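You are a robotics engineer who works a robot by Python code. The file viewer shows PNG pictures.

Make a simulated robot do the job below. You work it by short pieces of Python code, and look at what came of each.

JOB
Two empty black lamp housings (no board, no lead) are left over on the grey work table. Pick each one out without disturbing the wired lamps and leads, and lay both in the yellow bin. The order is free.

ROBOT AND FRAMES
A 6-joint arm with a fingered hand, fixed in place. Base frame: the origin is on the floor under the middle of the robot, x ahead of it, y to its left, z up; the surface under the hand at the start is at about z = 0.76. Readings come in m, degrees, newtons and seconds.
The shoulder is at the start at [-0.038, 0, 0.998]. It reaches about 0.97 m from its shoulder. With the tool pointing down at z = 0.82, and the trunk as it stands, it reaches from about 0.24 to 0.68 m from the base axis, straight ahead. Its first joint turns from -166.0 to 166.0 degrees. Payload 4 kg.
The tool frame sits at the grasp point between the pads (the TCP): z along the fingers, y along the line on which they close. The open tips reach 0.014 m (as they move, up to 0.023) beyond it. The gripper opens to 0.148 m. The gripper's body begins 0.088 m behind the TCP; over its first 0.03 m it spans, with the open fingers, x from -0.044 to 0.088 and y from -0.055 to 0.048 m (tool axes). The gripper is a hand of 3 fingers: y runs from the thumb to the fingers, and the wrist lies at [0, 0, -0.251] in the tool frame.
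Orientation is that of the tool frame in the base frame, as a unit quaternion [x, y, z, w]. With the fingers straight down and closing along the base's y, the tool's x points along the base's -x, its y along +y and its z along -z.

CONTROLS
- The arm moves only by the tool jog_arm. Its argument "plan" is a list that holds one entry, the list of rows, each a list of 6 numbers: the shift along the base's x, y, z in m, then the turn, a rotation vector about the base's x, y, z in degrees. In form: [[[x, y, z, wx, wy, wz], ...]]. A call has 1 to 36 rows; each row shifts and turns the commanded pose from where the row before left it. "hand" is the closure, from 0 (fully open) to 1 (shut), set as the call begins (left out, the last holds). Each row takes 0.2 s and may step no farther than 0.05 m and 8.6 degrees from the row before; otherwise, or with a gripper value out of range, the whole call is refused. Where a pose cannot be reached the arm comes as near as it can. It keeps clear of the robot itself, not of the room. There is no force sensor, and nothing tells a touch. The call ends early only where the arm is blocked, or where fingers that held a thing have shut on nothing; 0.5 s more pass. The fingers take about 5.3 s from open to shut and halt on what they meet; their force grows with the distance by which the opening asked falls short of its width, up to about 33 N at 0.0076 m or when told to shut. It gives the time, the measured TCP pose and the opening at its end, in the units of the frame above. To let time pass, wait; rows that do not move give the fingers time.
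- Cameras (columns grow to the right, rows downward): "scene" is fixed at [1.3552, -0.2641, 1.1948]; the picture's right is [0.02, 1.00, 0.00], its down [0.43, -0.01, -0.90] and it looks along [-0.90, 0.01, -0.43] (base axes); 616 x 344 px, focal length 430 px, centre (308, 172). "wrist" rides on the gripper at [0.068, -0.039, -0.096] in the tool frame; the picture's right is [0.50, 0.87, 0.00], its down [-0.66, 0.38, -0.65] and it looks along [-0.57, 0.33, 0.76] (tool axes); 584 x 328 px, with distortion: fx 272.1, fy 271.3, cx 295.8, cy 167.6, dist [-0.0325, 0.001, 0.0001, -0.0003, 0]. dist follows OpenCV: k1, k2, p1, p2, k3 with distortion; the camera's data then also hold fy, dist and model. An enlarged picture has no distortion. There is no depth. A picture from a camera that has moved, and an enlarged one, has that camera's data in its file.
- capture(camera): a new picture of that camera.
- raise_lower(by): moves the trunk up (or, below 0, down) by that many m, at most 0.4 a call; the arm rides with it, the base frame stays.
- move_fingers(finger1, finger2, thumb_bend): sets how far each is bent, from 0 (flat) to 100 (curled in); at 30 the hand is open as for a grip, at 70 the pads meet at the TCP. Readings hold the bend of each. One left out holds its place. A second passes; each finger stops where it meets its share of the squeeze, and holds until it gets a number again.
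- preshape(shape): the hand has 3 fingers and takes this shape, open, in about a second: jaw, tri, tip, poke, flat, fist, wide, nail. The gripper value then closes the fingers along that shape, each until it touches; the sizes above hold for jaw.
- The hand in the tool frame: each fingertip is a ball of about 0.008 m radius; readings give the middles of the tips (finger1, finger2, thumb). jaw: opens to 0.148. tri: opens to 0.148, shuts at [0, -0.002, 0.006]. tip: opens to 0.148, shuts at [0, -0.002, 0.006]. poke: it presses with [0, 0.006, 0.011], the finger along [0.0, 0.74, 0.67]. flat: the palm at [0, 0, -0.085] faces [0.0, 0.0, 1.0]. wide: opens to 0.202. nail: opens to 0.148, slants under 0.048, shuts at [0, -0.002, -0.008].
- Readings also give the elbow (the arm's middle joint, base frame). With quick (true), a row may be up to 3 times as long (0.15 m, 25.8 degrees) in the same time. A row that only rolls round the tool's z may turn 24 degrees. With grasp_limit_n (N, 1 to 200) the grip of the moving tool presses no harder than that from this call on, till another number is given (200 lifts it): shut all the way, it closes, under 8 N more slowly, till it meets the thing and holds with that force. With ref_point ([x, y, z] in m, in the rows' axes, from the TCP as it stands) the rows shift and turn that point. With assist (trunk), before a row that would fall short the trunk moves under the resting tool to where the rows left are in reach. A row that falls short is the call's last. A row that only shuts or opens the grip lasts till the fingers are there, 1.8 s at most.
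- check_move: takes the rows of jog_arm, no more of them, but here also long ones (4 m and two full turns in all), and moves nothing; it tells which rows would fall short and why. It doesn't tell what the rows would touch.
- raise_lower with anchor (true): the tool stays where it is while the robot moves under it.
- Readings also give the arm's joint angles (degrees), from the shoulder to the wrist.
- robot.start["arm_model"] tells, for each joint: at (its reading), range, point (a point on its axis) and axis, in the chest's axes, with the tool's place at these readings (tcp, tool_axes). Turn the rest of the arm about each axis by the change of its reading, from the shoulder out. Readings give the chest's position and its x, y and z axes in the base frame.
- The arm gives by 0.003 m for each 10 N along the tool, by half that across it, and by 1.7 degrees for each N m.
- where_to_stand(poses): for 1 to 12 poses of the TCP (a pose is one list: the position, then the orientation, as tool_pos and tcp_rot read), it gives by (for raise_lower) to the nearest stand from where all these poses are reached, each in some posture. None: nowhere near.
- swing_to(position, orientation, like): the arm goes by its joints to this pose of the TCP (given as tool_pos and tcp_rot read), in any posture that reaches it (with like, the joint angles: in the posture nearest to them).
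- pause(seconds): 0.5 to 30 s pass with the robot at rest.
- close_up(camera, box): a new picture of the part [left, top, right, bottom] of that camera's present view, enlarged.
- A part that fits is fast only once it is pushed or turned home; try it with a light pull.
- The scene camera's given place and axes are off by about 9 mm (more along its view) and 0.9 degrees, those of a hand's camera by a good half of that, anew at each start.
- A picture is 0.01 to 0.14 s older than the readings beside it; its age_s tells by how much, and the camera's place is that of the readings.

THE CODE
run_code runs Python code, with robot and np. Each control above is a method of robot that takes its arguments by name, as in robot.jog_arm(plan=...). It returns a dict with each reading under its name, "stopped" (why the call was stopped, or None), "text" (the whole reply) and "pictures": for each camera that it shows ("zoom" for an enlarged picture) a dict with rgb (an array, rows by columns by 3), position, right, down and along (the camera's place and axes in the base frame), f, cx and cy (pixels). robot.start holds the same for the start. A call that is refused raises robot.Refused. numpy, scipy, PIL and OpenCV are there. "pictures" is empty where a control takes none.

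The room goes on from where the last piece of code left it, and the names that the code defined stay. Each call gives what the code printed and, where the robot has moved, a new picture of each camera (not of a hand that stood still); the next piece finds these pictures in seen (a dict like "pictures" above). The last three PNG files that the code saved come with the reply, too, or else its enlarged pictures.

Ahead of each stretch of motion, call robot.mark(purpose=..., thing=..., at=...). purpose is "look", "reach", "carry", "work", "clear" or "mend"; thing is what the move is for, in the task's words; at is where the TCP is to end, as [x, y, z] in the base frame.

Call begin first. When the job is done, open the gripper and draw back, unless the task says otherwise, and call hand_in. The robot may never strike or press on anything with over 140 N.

Request:
begin()

```text
The code runs in /workdir/runs/start0.
time: 0.0
tool_pos: [0.3227, -0.4236, 0.9771]
tcp_rot: [0.0, 1.0, 0.0, 0.0]
finger_gap: 0.1482
shape: jaw
bend: [30.0, 30.0, 30.0]
fingertips: [[0.0709, 0.0408, 0.0057], [-0.0702, 0.0407, 0.006], [-0.0001, -0.0825, 0.0058]]
joint angles: [53.8, 22.5, 0.0, 79.5, 9.7, 71.5, -146.4]
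elbow: [0.1334, -0.1435, 1.3034]
trunk travel left (down, up): [-0.148, 0.169]
chest position: [-0.0658, -0.0004, 1.0043]
chest axes: [[0.9804, -0.0002, -0.1969], [0.0002, 1.0, 0.0], [0.1969, 0.0, 0.9804]]
at 0 s; pictures: scene, wrist
```

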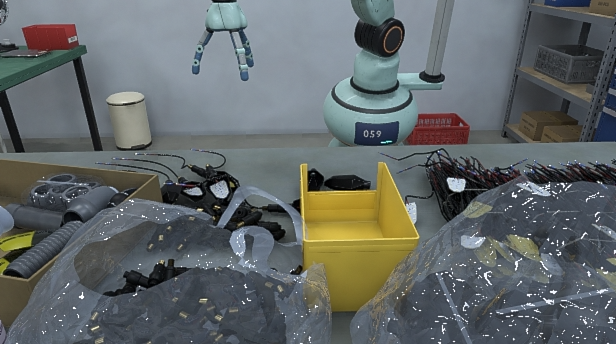

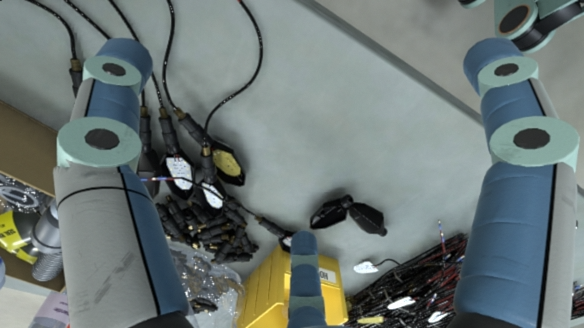

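```python
from PIL import Image
s=robot.start
print(s.keys())
for k,p in s['pictures'].items():
    print(k,{a:(b if a!='rgb' else b.shape) for a,b in p.items()})
print(s['arm_model'])
z1=robot.close_up(camera='scene',box=[280,150,400,217])
z2=robot.close_up(camera='wrist',box=[290,175,410,255])
z3=robot.close_up(camera='scene',box=[140,140,320,260])
for z in (z1,z2,z3):
    print({a:(b if a!='rgb' else b.shape) for a,b in z['pictures']['zoom'].items()})
```

```text
dict_keys(['stopped', 'text', 'time', 'tool_pos', 'tcp_rot', 'finger_gap', 'shape', 'bend', 'fingertips', 'joint angles', 'elbow', 'trunk travel left (down, up)', 'chest position', 'chest axes', 'pictures', 'arm_model'])
scene {'position': array([ 1.3552, -0.2641,  1.1948]), 'right': array([0.0153, 0.9999, 0.    ]), 'down': array([ 0.432 , -0.0066, -0.9019]), 'along': array([-0.9018,  0.0138, -0.432 ]), 'f': 429.9, 'cx': 308.0, 'cy': 172.0, 'age_s': 0.119, 'rgb': (344, 616, 3)}
wrist {'position': array([ 0.257 , -0.4628,  1.0744]), 'right': array([-0.4984,  0.867 , -0.0018]), 'down': array([0.6549, 0.3778, 0.6544]), 'along': array([ 0.5681,  0.325 , -0.7561]), 'f': 272.1, 'cx': 295.8, 'cy': 167.6, 'fy': 271.3, 'dist': array([-0.0325,  0.001 ,  0.0001, -0.0003,  0.    ]), 'model': 'radial', 'age_s': 0.101, 'rgb': (328, 584, 3)}
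{'at': [53.85, 22.54, 0.0, 79.46, 9.67, 71.47, -146.39], 'range': [[-164.0, 164.0], [-84.0, 118.0], [0.0, 0.0], [2.0, 147.0], [-164.0, 164.0], [-115.0, 115.0], [-172.0, 172.0]], 'point': [[0.03, 0.0, -0.1675], [0.03, 0.0, 0.0], [0.0554, -0.0348, 0.1037], [0.1354, -0.1443, 0.3312], [0.2039, -0.238, 0.3454], [0.3395, -0.4236, 0.2965], [0.3533, -0.4236, 0.2279]], 'axis': [[0.0, 0.0, -1.0], [0.8074, 0.59, 0.0], [0.0, 0.0, 0.0], [0.8074, 0.59, 0.0], [0.577, -0.7898, -0.208], [0.8166, 0.5534, 0.1643], [0.1973, -0.0001, -0.9803]], 'slides': [False, False, False, False, False, False, False], 'tcp': [0.389, -0.4236, 0.0508], 'tool_axes': [[-0.9803, 0.0001, -0.1973], [0.0002, 1.0, 0.0], [0.1973, -0.0001, -0.9803]]}
{'position': array([ 1.3552, -0.2641,  1.1948]), 'right': array([0.0153, 0.9999, 0.    ]), 'down': array([ 0.432 , -0.0066, -0.9019]), 'along': array([-0.9018,  0.0138, -0.432 ]), 'f': 2206.8, 'cx': 143.7, 'cy': 113.0, 'age_s': 0.119, 'rgb': (344, 616, 3)}
{'position': array([ 0.257 , -0.4628,  1.0744]), 'right': array([-0.4984,  0.867 , -0.0018]), 'down': array([0.6549, 0.3778, 0.6544]), 'along': array([ 0.5681,  0.325 , -0.7561]), 'f': 1098.4, 'cx': 70.8, 'cy': -29.9, 'age_s': 0.101, 'rgb': (327, 584, 3)}
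{'position': array([ 1.3552, -0.2641,  1.1948]), 'right': array([0.0153, 0.9999, 0.    ]), 'down': array([ 0.432 , -0.0066, -0.9019]), 'along': array([-0.9018,  0.0138, -0.432 ]), 'f': 1232.4, 'cx': 531.6, 'cy': 91.7, 'age_s': 0.119, 'rgb': (344, 616, 3)}
at 0 s; pictures: 002_zoom.png, 003_zoom.png, 004_zoom.png
```

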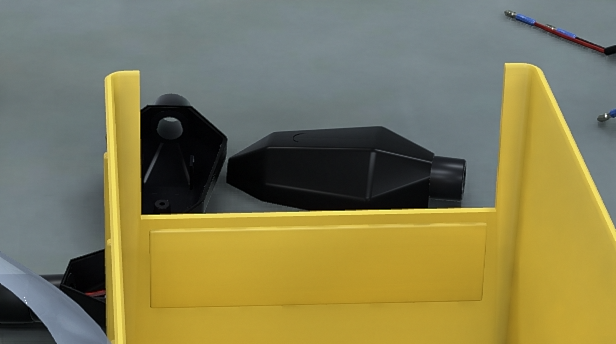

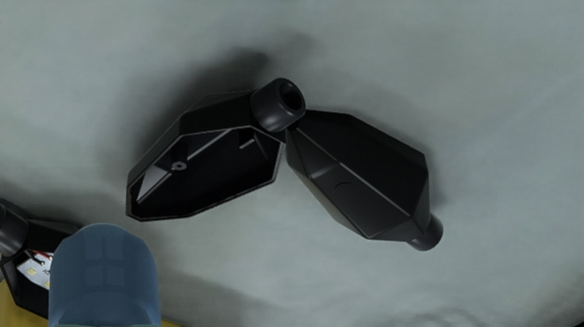

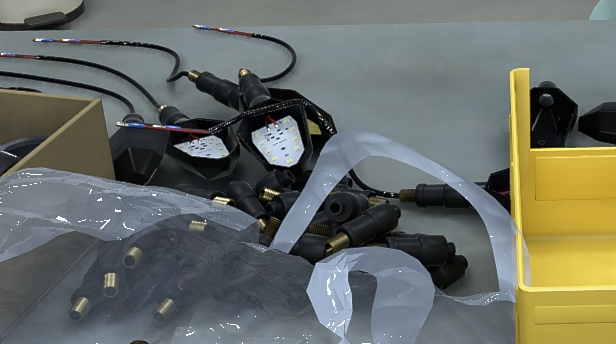

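```python
import cv2
def ray(p,u,v):
    if 'dist' in p and p.get('dist') is not None:
        K=np.array([[p['f'],0,p['cx']],[0,p.get('fy',p['f']),p['cy']],[0,0,1]])
        x,y=cv2.undistortPoints(np.array([[[u,v]]],float),K,np.array(p['dist']))[0,0]
    else:
        x=(u-p['cx'])/p['f'];y=(v-p['cy'])/p.get('fy',p['f'])
    d=p['along']+x*p['right']+y*p['down']
    return np.array(p['position']),d/np.linalg.norm(d)
def onz(p,u,v,z):
    o,d=ray(p,u,v); return o+d*(z-o[2])/d[2]
def tri(*obs):
    A=np.zeros((3,3));b=np.zeros(3);rs=[]
    for p,u,v in obs:
        o,d=ray(p,u,v);M=np.eye(3)-np.outer(d,d);A+=M;b+=M@o;rs.append((o,M))
    X=np.linalg.solve(A,b)
    return X,[float(np.linalg.norm(M@(X-o))) for o,M in rs]
def proj(p,X):
    d=np.array(X)-p['position'];x=d@p['right']/(d@p['along']);y=d@p['down']/(d@p['along'])
    if p.get('dist') is not None:
        k1,k2,p1,p2,k3=p['dist'];r2=x*x+y*y;s=1+k1*r2+k2*r2*r2
        x,y=x*s+2*p1*x*y+p2*(r2+2*x*x),y*s+p1*(r2+2*y*y)+2*p2*x*y
    return np.array([p['cx']+p['f']*x,p['cy']+p.get('fy',p['f'])*y])
def save(p,name,k=2,g=0.6):
    im=(255*(p['rgb']/255.)**g).astype(np.uint8)
    Image.fromarray(im).resize((im.shape[1]*k,im.shape[0]*k),Image.LANCZOS).save(name)
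np.set_printoptions(precision=4,suppress=True)
S1=z1['pictures']['zoom'];W1=z2['pictures']['zoom']
S0=s['pictures']['scene'];W0=s['pictures']['wrist']
W2=robot.close_up(camera='wrist',box=[120,90,400,328])['pictures']['zoom']
save(S1,'a.png');save(W1,'b.png');save(W2,'c.png',3,0.7)
```

```text
at 0 s; pictures: a.png, b.png, c.png
```

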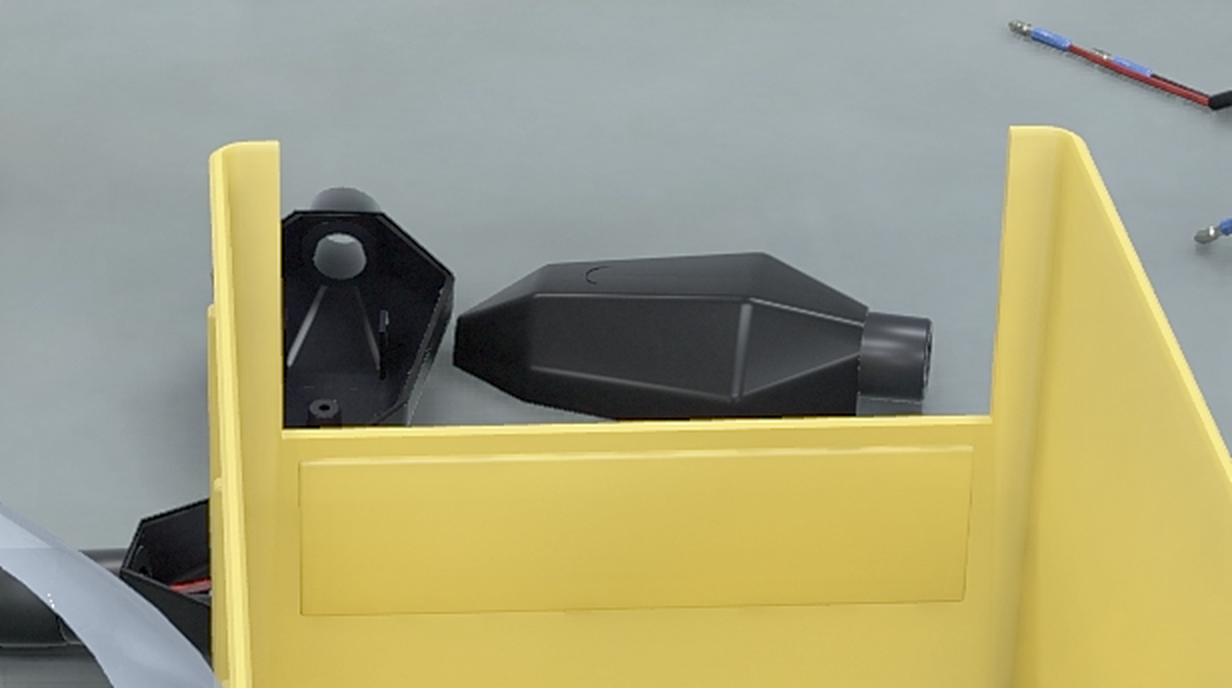

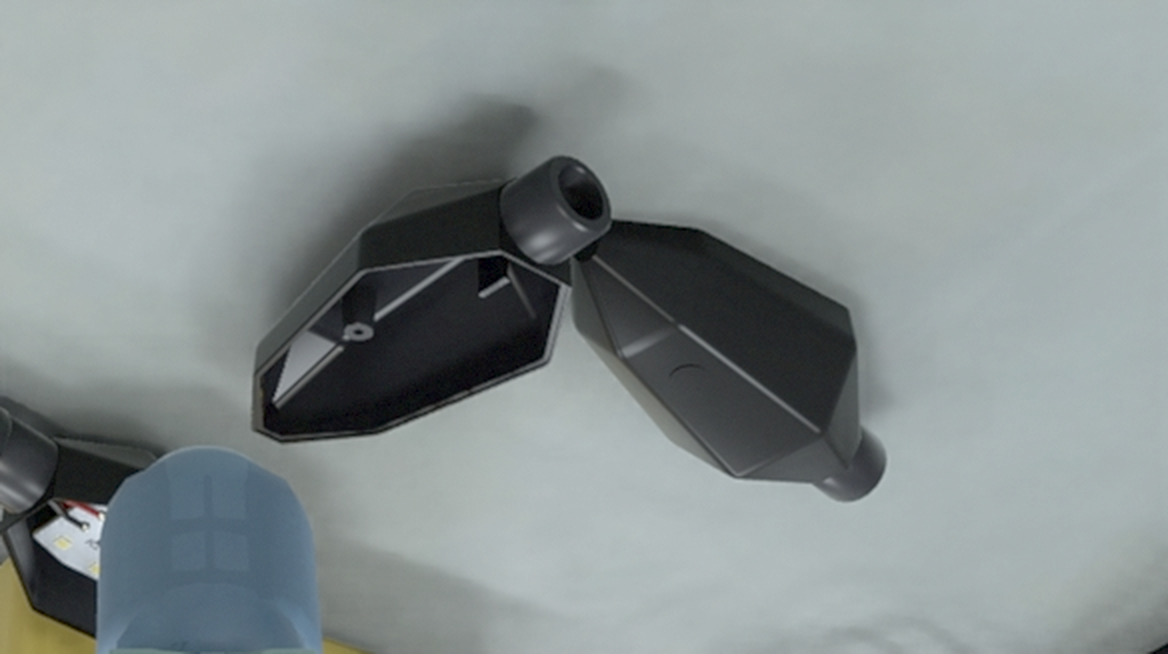

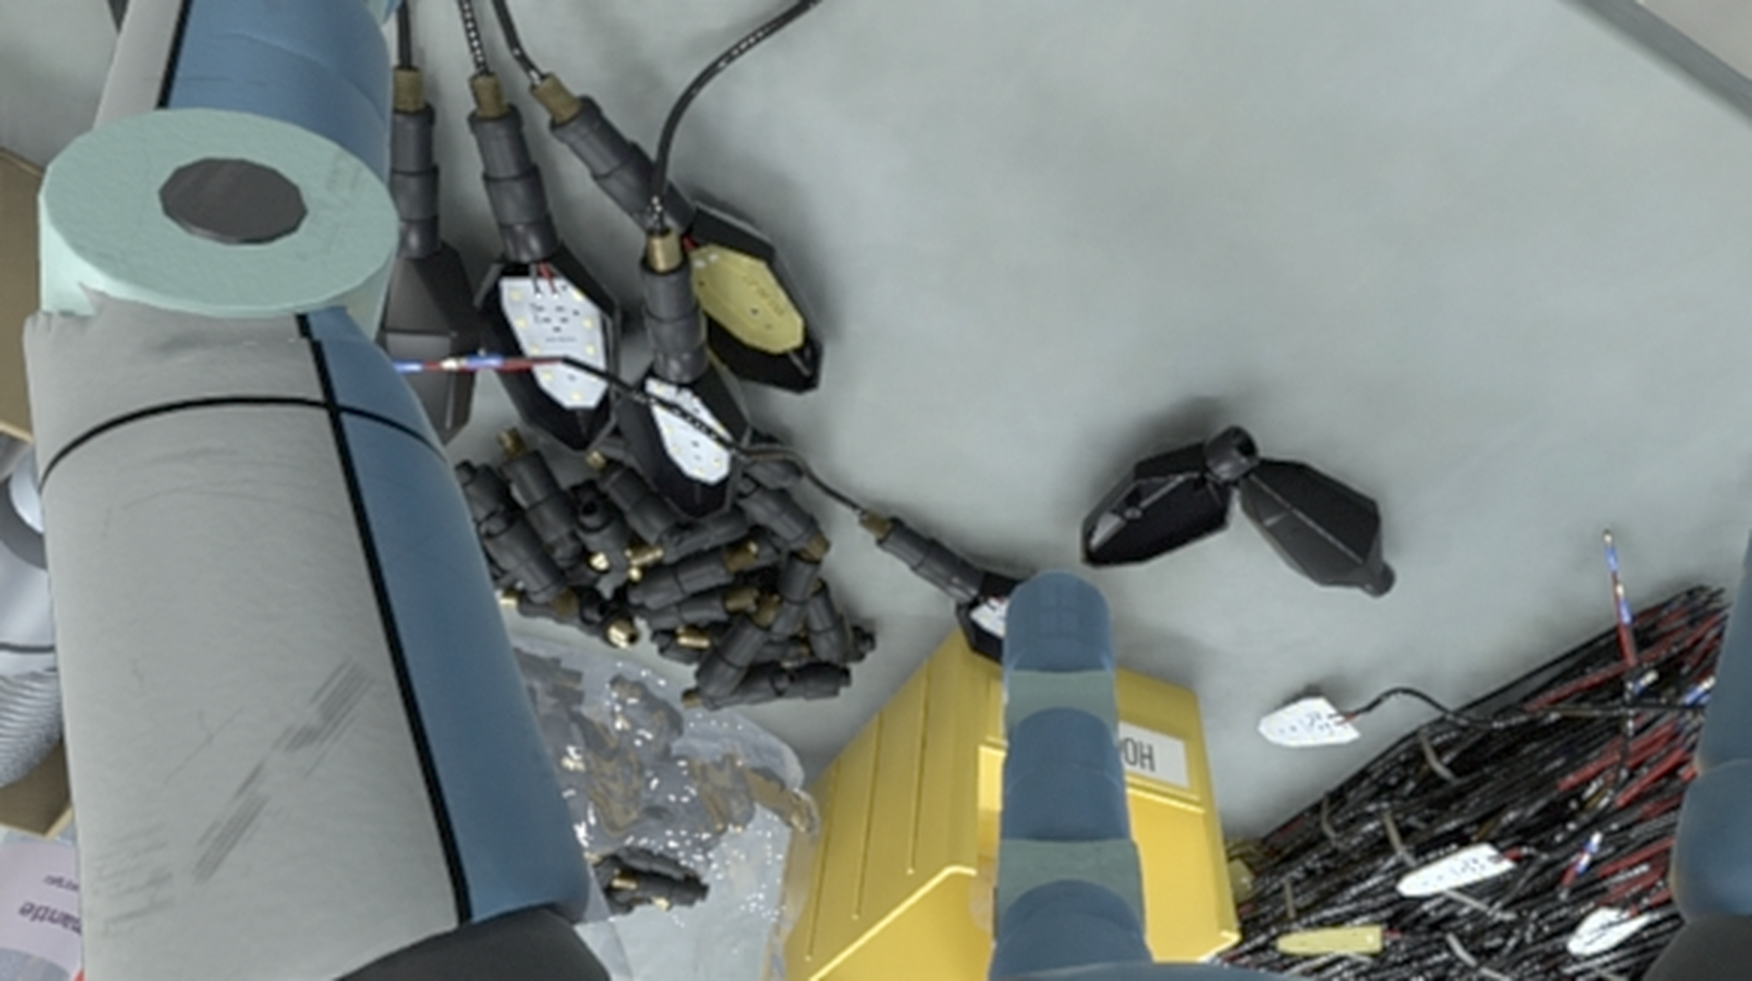

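```python
C={'A boss':((324,408),(358,331)),'A wide+y':((453,279),(549,362)),'A col+y':((385,212),(571,286)),'A col-y':((296,211),(503,252)),
'B top -x tip':((535,295),(678,325)),'B top -x col':((748,299),(824,433)),'B top +x col':((738,398),(738,476)),'B top +x tip':((530,368),(622,355)),
'B wide -x':((765,253),(855,347)),}
for k,(a,b) in C.items():
    print(k,*tri((S1,a[0]/2,a[1]/2),(W1,b[0]/2,b[1]/2)))
for k,b in {'B rim -x wide':(848,307),'B rim -x mid':(697,229),'B tip':(612,220)}.items(): print(k,onz(W1,b[0]/2,b[1]/2,0.76))
for k,b in {'A tip-y':(254,428),'A tip+y':(280,441),'A mid+y':(380,432),'A mid-y':(258,375),'A wide-y':(360,271)}.items(): print(k,onz(W1,b[0]/2,b[1]/2,0.775),onz(W1,b[0]/2,b[1]/2,0.79))
S2=robot.close_up(camera='scene',box=[260,150,560,318])['pictures']['zoom']
W3=robot.close_up(camera='wrist',box=[225,230,385,328])['pictures']['zoom']
save(S2,'a.png',2,0.9);save(W3,'b.png',2,0.9)
```

```text
A boss [ 0.5561 -0.2415  0.7725] [0.0033573809958605985, 0.003357380995860761]
A wide+y [ 0.5287 -0.2141  0.7885] [0.0033967692777009837, 0.0033967692777007543]
A col+y [ 0.504  -0.2276  0.7922] [0.003189931791889362, 0.0031899317918894386]
A col-y [ 0.5025 -0.2459  0.7922] [0.00392430430472298, 0.00392430430472304]
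B top -x tip [ 0.5135 -0.1936  0.779 ] [0.006177083176961829, 0.006177083176961796]
B top -x col [ 0.522  -0.1488  0.7831] [0.007166287654813232, 0.007166287654813204]
B top +x col [ 0.5493 -0.1512  0.776 ] [0.01017187802539695, 0.01017187802539702]
B top +x tip [ 0.5326 -0.1941  0.7726] [0.008120835319684503, 0.008120835319684543]
B wide -x [ 0.5023 -0.1482  0.779 ] [4.938456933167957e-05, 4.938456933184548e-05]
B rim -x wide [ 0.5082 -0.139   0.76  ]
B rim -x mid [ 0.5047 -0.1843  0.76  ]
B tip [ 0.5115 -0.2018  0.76  ]
A tip-y [ 0.5942 -0.2407  0.775 ] [ 0.5773 -0.2518  0.79  ]
A tip+y [ 0.5953 -0.2331  0.775 ] [ 0.5784 -0.2446  0.79  ]
A mid+y [ 0.5814 -0.2155  0.775 ] [ 0.5651 -0.2279  0.79  ]
A mid-y [ 0.5777 -0.2499  0.775 ] [ 0.5617 -0.2605  0.79  ]
A wide-y [ 0.5379 -0.2497  0.775 ] [ 0.5239 -0.2604  0.79  ]
at 0 s; pictures: a.png, b.png
```

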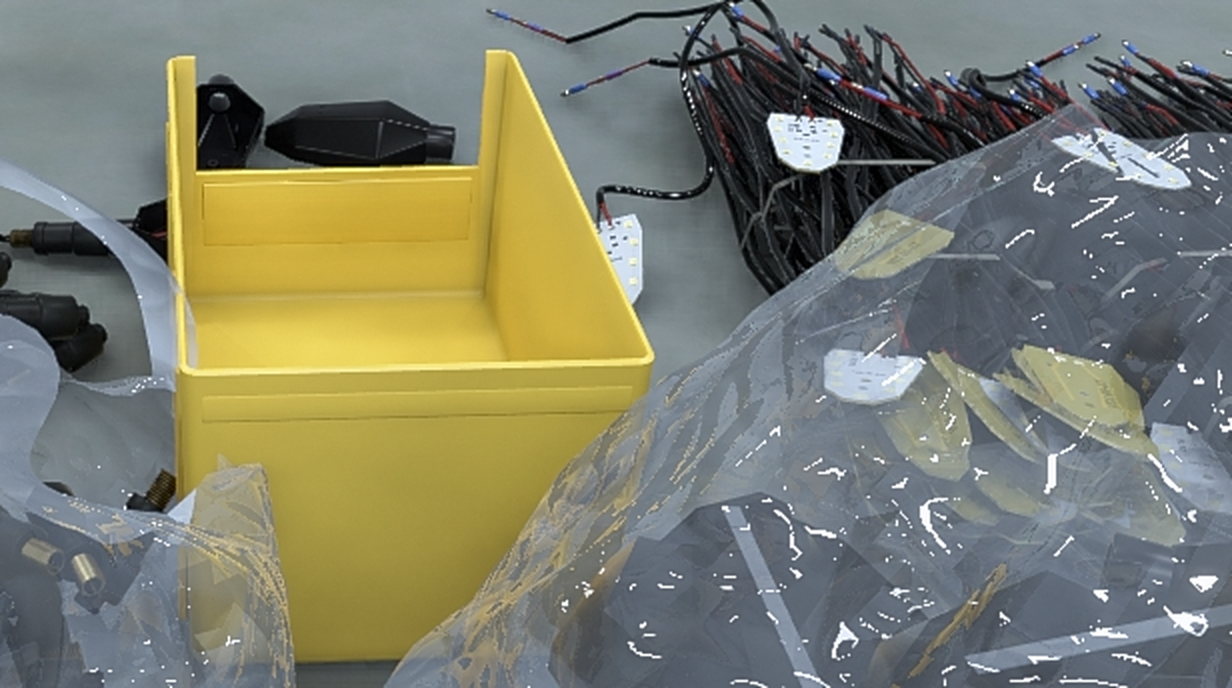

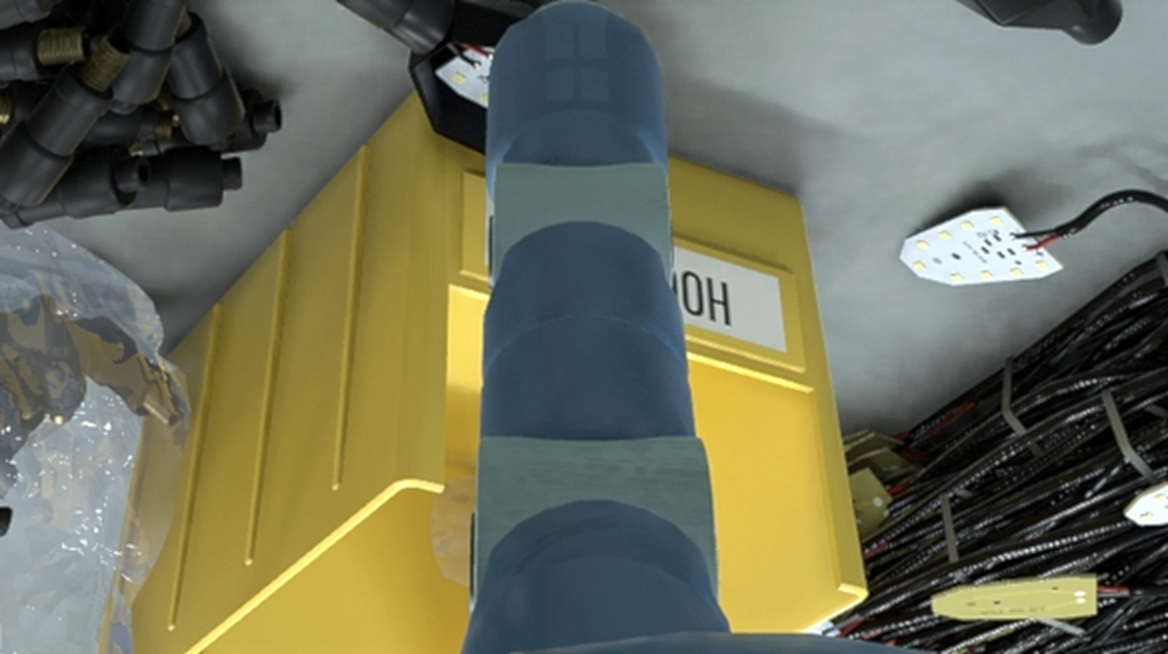

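```python
C={'B top -x tip':((548,265),(678,325)),'B top -x col':((765,253),(824,433)),'B top +x col':((748,299),(738,476)),'B top +x tip':((535,295),(622,355))}
for k,(a,b) in C.items():
    print(k,*tri((S1,a[0]/2,a[1]/2),(W1,b[0]/2,b[1]/2)))
C={'bin -y post top inner':((194,57),(443,487)),'bin +y post top inner':((487,51),(840,587)),'bin low -y':((196,172),(448,286)),'bin low +y':((478,167),(811,389))}
for k,(a,b) in C.items():
    print(k,*tri((S2,a[0]/2,a[1]/2),(W3,b[0]/2,b[1]/2)))
print(onz(W3,416/2,92/2,.76),onz(W3,800/2,197/2,.76))
for z in (0.87,0.88,0.89):
    print(z,[onz(S2,u/2,v/2,z) for u,v in ((168,58),(510,51),(655,357),(178,373))])
print(onz(S2,300/2,662/2,.76))
for k,a in {'B tip':(455,365),'B +x mid':(527,400),'B +x wide':(738,398),'B col':(857,412)}.items(): print(k,onz(S1,a[0]/2,a[1]/2,0.76))
```

```text
B top -x tip [ 0.511  -0.1932  0.7829] [0.003142656703668614, 0.003142656703668572]
B top -x col [ 0.5184 -0.1485  0.7888] [0.0025949862329567547, 0.002594986232956714]
B top +x col [ 0.5396 -0.1543  0.7886] [0.0027218035912981208, 0.0027218035912980254]
B top +x tip [ 0.5248 -0.1968  0.7826] [0.003150823288376716, 0.0031508232883766404]
bin -y post top inner [ 0.6686 -0.2527  0.8834] [0.0031518995461235783, 0.0031518995461236395]
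bin +y post top inner [ 0.6678 -0.1283  0.8848] [0.0019715924550690704, 0.0019715924550691164]
bin low -y [ 0.6715 -0.2519  0.8289] [0.003089914651096178, 0.0030899146510960356]
bin low +y [ 0.6699 -0.1285  0.8295] [0.0021039122560910727, 0.002103912256090845]
[ 0.6882 -0.2538  0.76  ] [ 0.6784 -0.1144  0.76  ]
0.87 [array([ 0.6441, -0.2666,  0.87  ]), array([ 0.6389, -0.1135,  0.87  ]), array([ 0.8799, -0.1086,  0.87  ]), array([ 0.8865, -0.2634,  0.87  ])]
0.88 [array([ 0.666 , -0.2665,  0.88  ]), array([ 0.6609, -0.1181,  0.88  ]), array([ 0.8945, -0.1134,  0.88  ]), array([ 0.901 , -0.2634,  0.88  ])]
0.89 [array([ 0.6879, -0.2665,  0.89  ]), array([ 0.683 , -0.1228,  0.89  ]), array([ 0.9092, -0.1182,  0.89  ]), array([ 0.9154, -0.2634,  0.89  ])]
[ 0.8991 -0.2224  0.76  ]
B tip [ 0.5169 -0.2154  0.76  ]
B +x mid [ 0.5332 -0.201   0.76  ]
B +x wide [ 0.533  -0.1565  0.76  ]
B col [ 0.5396 -0.1322  0.76  ]
at 0 s; pictures: none, as the robot has not moved
```

```python
from scipy.spatial.transform import Rotation as R, Slerp
R0=R.from_quat([0,1,0,0])
def ori(psi,tilt=0,az=0):
    # yaw psi from the start; then lean the fingers toward azimuth az by tilt
    ax=np.array([np.sin(np.radians(az)),-np.cos(np.radians(az)),0])
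    return R.from_rotvec(ax*np.radians(tilt))*R.from_euler('z',psi,degrees=True)*R0
print(ori(0,20).apply([0,0,1]))
for x in (0.72,0.74,0.77,0.80):
    for t in (0,10,15,20,25,30,35):
        r=robot.where_to_stand(poses=[[x,-0.19,0.785]+list(ori(-210,t).as_quat())])
        print(x,t,{k:v for k,v in r.items() if k not in('pictures','stopped','text')}, r['text'][:150].replace('\n',' '))
H=robot.close_up(camera='scene',box=[150,0,310,90])['pictures']['zoom'];save(H,'a.png',2,0.9)
H2=robot.close_up(camera='scene',box=[240,0,520,156])['pictures']['zoom'];save(H2,'b.png',2,0.9)
```

```text
[ 0.342   0.     -0.9397]
0.72 0 {'by': None} by: None
0.72 10 {'by': None} by: None
0.72 15 {'by': None} by: None
0.72 20 {'by': None} by: None
0.72 25 {'by': 0.0} by: 0.0
0.72 30 {'by': -0.1} by: -0.1
0.72 35 {'by': -0.1} by: -0.1
0.74 0 {'by': None} by: None
0.74 10 {'by': None} by: None
0.74 15 {'by': None} by: None
0.74 20 {'by': None} by: None
0.74 25 {'by': None} by: None
0.74 30 {'by': -0.1} by: -0.1
0.74 35 {'by': -0.1} by: -0.1
0.77 0 {'by': None} by: None
0.77 10 {'by': None} by: None
0.77 15 {'by': None} by: None
0.77 20 {'by': None} by: None
0.77 25 {'by': None} by: None
0.77 30 {'by': None} by: None
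0.77 35 {'by': -0.1} by: -0.1
0.8 0 {'by': None} by: None
0.8 10 {'by': None} by: None
0.8 15 {'by': None} by: None
0.8 20 {'by': None} by: None
0.8 25 {'by': None} by: None
0.8 30 {'by': None} by: None
0.8 35 {'by': None} by: None
at 0 s; pictures: scene, wrist, a.png, b.png
```

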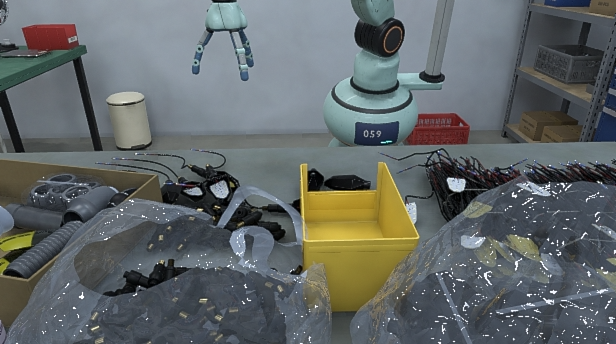

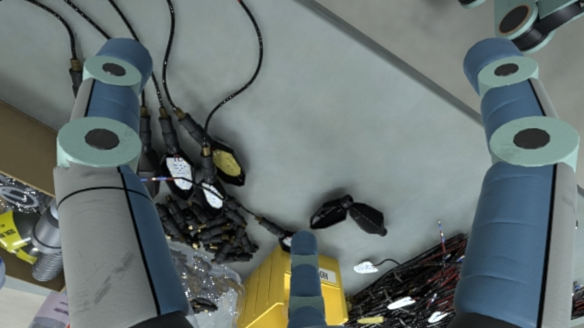

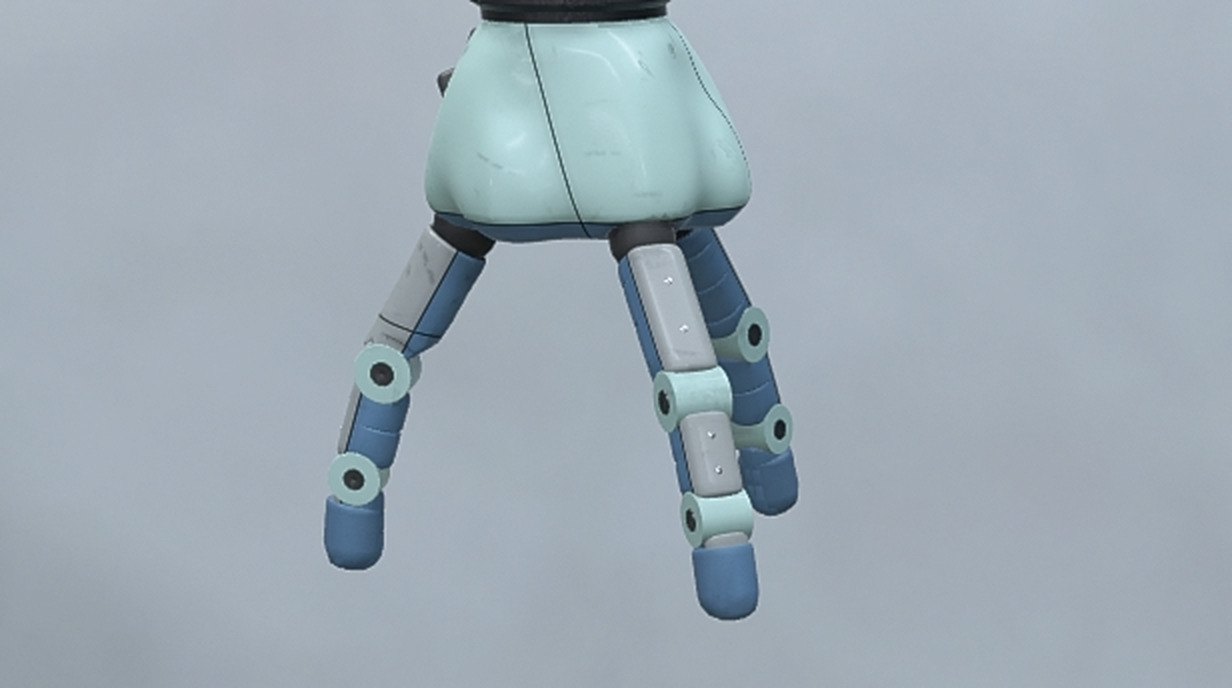

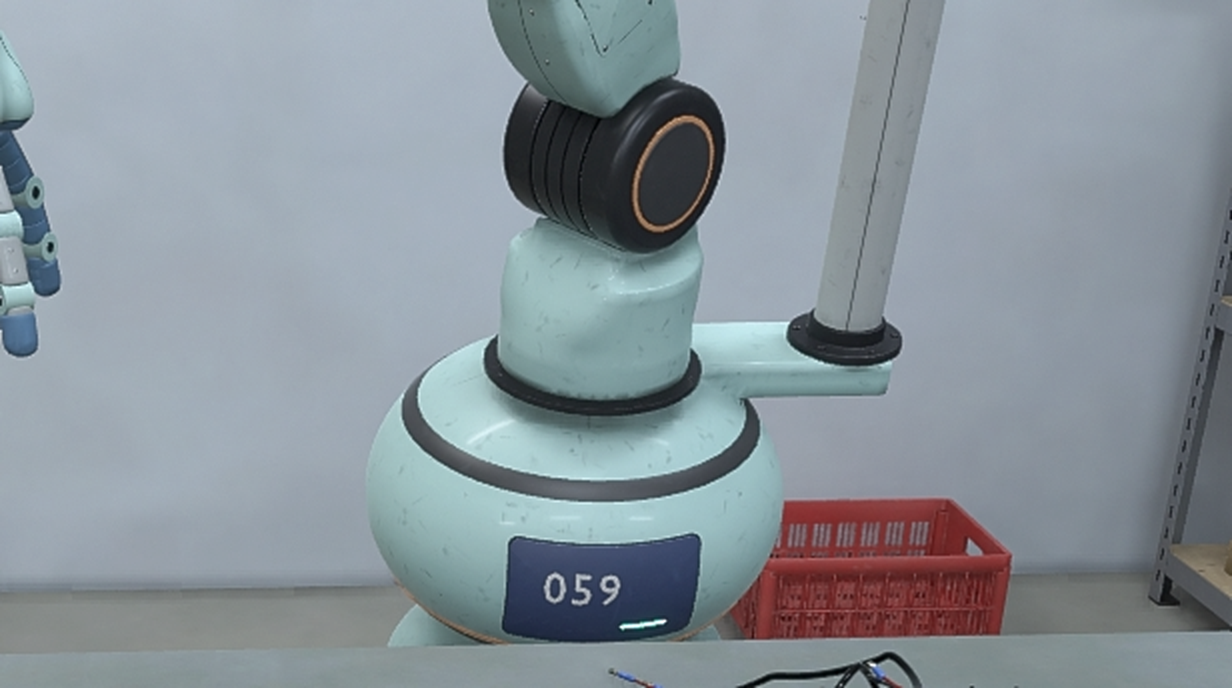

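```python
from scipy.optimize import least_squares
AM=s['arm_model'];q0=np.array(AM['at']);PT=np.array(AM['point']);AX=np.array(AM['axis'])
CP=np.array(s['chest position']);CA=np.array(s['chest axes']).T
def fk(q):
    p=np.array(AM['tcp']);M=np.array(AM['tool_axes']).T
    for i in range(6,-1,-1):
        if i==2: continue
        r=R.from_rotvec(AX[i]/np.linalg.norm(AX[i])*np.radians(q[i]-q0[i])).as_matrix()
        p=PT[i]+r@(p-PT[i]);M=r@M
    return CP+CA@p,R.from_matrix(CA@M)
print(fk(q0)[0],fk(q0)[1].as_quat())
def ik(p,r,qs):
    def f(x):
        q=np.insert(x,2,0);P,Q=fk(q)
        return np.r_[(P-p)*1000,np.degrees((Q*r.inv()).as_rotvec())*3]
    o=least_squares(f,np.delete(qs,2));return np.insert(o.x,2,0),np.abs(o.fun).max()
for nm,p,r,g in [('A',[0.545,-0.245,0.785],ori(-188),70),('B-278',[0.515,-0.168,0.776],ori(-278),170),('B-284',[0.515,-0.168,0.776],ori(-284),170),('B-96',[0.535,-0.17,0.776],ori(-96),0),
   ('bin1',[0.80,-0.19,0.79],ori(-245,37,-5),140),('bin1b',[0.79,-0.19,0.79],ori(-245,35,-5),140),('bin2',[0.74,-0.19,0.787],ori(-245,23,-5),140),('over',[0.68,-0.19,0.90],ori(-245,20,-5),140)]:
    q,e=ik(np.array(p),r,np.array([20,40,0,60,0,60,g]));print(nm,q.round(1),round(e,2))
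def rows_to(p0,r0,way,step=0.03,ang=8.0):
    rows=[]
    for p1,rv in way:
        pass
def chk(p,psi,tilt,az):
    rows=[[0.2,0.2,0,0,0,psi/2],[0,0,0,0,0,psi/2]]
    d=np.array(p)-np.array(s['tool_pos'])-[0.2,0.2,0]
    rv=np.degrees((ori(psi,tilt,az)*ori(psi).inv()).as_rotvec())
    rows.append(list(d)+list(rv))
    return robot.check_move(plan=[[[float(v) for v in r] for r in rows]])['text']
for a in [([0.80,-0.19,0.79],-245,37,-5),([0.79,-0.19,0.79],-245,35,-5),([0.74,-0.19,0.787],-245,23,-5),([0.515,-0.168,0.776],-278,0,0),([0.515,-0.168,0.776],-284,0,0)]:
    print(a,chk(*a))
```

```text
[ 0.3255 -0.4241  0.9775] [ 0.0002  1.     -0.      0.0002]
A [23.5 42.4  0.  70.6  5.4 56.7 72. ] 0.0
B-278 [ 17.4  35.1   0.   86.5   4.6  47.7 167.9] 0.0
B-284 [ 17.4  35.1   0.   86.5   4.6  47.7 173.9] 0.0
B-96 [ 17.   37.6   0.   81.1   4.3  50.4 -13.4] 0.0
bin1 [ 14.7  62.5   0.   35.8  14.   34.7 132.6] 0.0
bin1b [ 14.8  61.1   0.   37.8  13.4  36.  132.9] 0.0
bin2 [ 15.3  58.3   0.   39.8   8.9  48.4 136. ] 0.0
over [ 17.1  40.4   0.   56.2   8.9  53.2 134.6] 0.0
([0.8, -0.19, 0.79], -245, 37, -5) every row is in reach
fingertips at the last pose, as now bent (base frame): [[0.798, -0.272, 0.785], [0.752, -0.145, 0.743], [0.865, -0.154, 0.828]]
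([0.79, -0.19, 0.79], -245, 35, -5) every row is in reach
fingertips at the last pose, as now bent (base frame): [[0.788, -0.272, 0.785], [0.741, -0.144, 0.745], [0.857, -0.155, 0.826]]
([0.74, -0.19, 0.787], -245, 23, -5) every row is in reach
fingertips at the last pose, as now bent (base frame): [[0.737, -0.272, 0.782], [0.682, -0.144, 0.754], [0.813, -0.155, 0.81]]
([0.515, -0.168, 0.776], -278, 0, 0) every row is in reach
fingertips at the last pose, as now bent (base frame): [[0.466, -0.233, 0.77], [0.486, -0.092, 0.77], [0.598, -0.179, 0.77]]
([0.515, -0.168, 0.776], -284, 0, 0) every row is in reach
fingertips at the last pose, as now bent (base frame): [[0.46, -0.227, 0.77], [0.494, -0.089, 0.77], [0.596, -0.188, 0.77]]
at 0 s; pictures: scene, wrist
```

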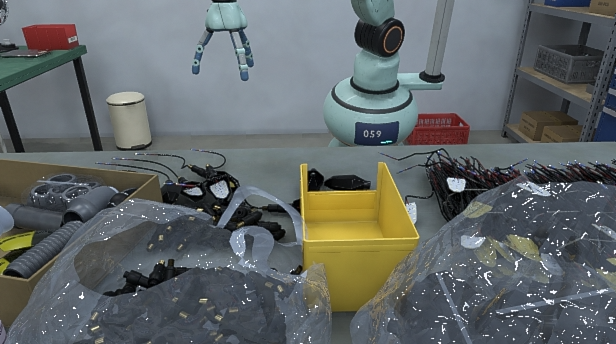

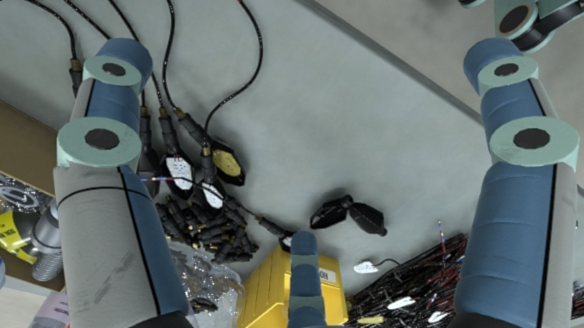

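```python
cmd_p=np.array(s['tool_pos']);cmd_r=R.from_quat(s['tcp_rot'])
def prof(n,e=2):
    w=np.ones(n)
    for i in range(min(e,n//2)):
        w[i]=w[n-1-i]=(i+1)/(e+1)
    return np.cumsum(w)/w.sum()
def mkrows(poses):
    p,r=cmd_p,cmd_r;rows=[]
    for P,Q in poses:
        rows.append([float(v) for v in np.r_[np.array(P)-p,np.degrees((Q*r.inv()).as_rotvec())]]);p,r=np.array(P),Q
    return rows
def run(poses,**kw):
    global cmd_p,cmd_r,last
    rows=mkrows(poses)
    last=robot.jog_arm(plan=[rows],**kw)
    cmd_p,cmd_r=np.array(poses[-1][0]),poses[-1][1]
    print(last['text']);print('stopped',last['stopped'],'cmd',cmd_p)
    return last
tgt=np.array([0.543,-0.247,0.84])
poses=[]
for u in prof(25):
    uxy=1-(1-u)**1.6; uz=u**1.6
    P=cmd_p+(tgt-cmd_p)*np.array([uxy,uxy,uz])
    poses.append((P,ori(-188*u)))
rows=mkrows(poses);print(np.abs(np.array(rows)).max(0))
c=robot.check_move(plan=[rows])['text'];print(c)
if c.startswith('every row'):
    robot.mark(purpose='reach',thing='empty black lamp housing (open side up)',at=[0.543,-0.247,0.786])
    run(poses,hand=0.46)
```

```text
code7:23: RuntimeWarning: invalid value encountered in scalar power
  uxy=1-(1-u)**1.6; uz=u**1.6
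[   nan    nan 0.0092 0.     0.     8.1739]
Traceback (most recent call last):
  File "code7", line 27, in <module>
    c=robot.check_move(plan=[rows])['text'];print(c)
      ~~~~~~~~~~~~~~~~^^^^^^^^^^^^^
Refused: NaN is not a number from -1.5 to 1.5
at 0 s; pictures: none, as the robot has not moved
```

```python
def prof(n,e=2):
    w=np.ones(n)
    for i in range(min(e,n//2)):
        w[i]=w[n-1-i]=(i+1)/(e+1)
    return np.clip(np.cumsum(w)/w.sum(),0,1)
poses=[]
for u in prof(25):
    uxy=1-(1-u)**1.6; uz=u**1.6
    P=cmd_p+(tgt-cmd_p)*np.array([uxy,uxy,uz])
    poses.append((P,ori(-188*u)))
rows=mkrows(poses);print(np.abs(np.array(rows)).max(0))
c=robot.check_move(plan=[rows])['text'];print(c)
if c.startswith('every row'):
    robot.mark(purpose='reach',thing='empty black lamp housing (open side up)',at=[0.543,-0.247,0.786])
    run(poses,hand=0.46)
```

```text
[0.0147 0.0118 0.0092 0.     0.     8.1739]
every row is in reach
fingertips at the last pose, as now bent (base frame): [[0.609, -0.297, 0.834], [0.469, -0.278, 0.834], [0.556, -0.166, 0.834]]
time: 5.5
tool_pos: [0.5449, -0.247, 0.8415]
tcp_rot: [0.998, -0.07, -0.001, 0.001]
finger_gap: 0.0796
shape: jaw
bend: [48.0, 48.0, 49.0]
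fingertips: [[0.0426, 0.0237, 0.0053], [-0.0421, 0.0238, 0.0062], [0.0005, -0.0485, 0.0057]]
joint angles: [24.0, 38.7, 0.0, 67.9, 5.0, 63.2, 72.1]
elbow: [0.2528, -0.1081, 1.2141]
joints allow a turn about the tool's z of: [100.0, -240.0]
trunk travel left (down, up): [-0.148, 0.169]
chest position: [-0.0658, -0.0004, 1.0043]
chest axes: [[0.9804, 0.0, -0.1969], [0.0, 1.0, 0.0], [0.1969, 0.0, 0.9804]]
stopped None cmd [ 0.543 -0.247  0.84 ]
at 6 s; pictures: scene, wrist
```

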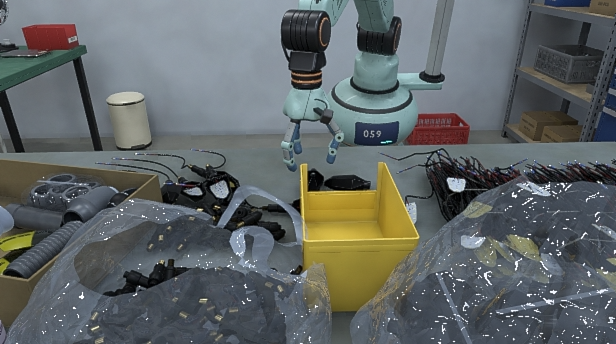

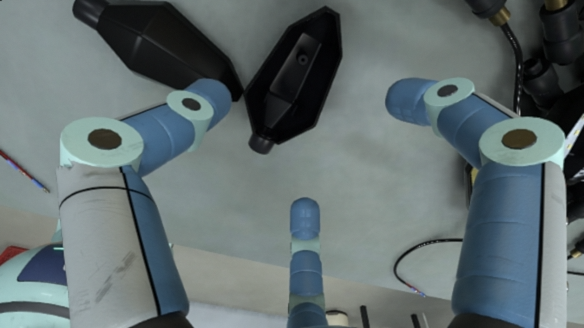

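```python
rH=last
WH=seen['wrist'];SH=seen['scene']
W4=robot.close_up(camera='wrist',box=[200,0,400,165])['pictures']['zoom']
W5=robot.close_up(camera='wrist',box=[60,0,270,118])['pictures']['zoom']
S3=robot.close_up(camera='scene',box=[240,70,400,200])['pictures']['zoom']
print(W4['rgb'].shape,W5['rgb'].shape,S3['rgb'].shape)
save(W4,'a.png',3,0.5);save(W5,'b.png',2,0.5);save(S3,'c.png',3,0.8)
```

```text
(327, 584, 3) (327, 584, 3) (344, 616, 3)
at 6 s; pictures: a.png, b.png, c.png
```

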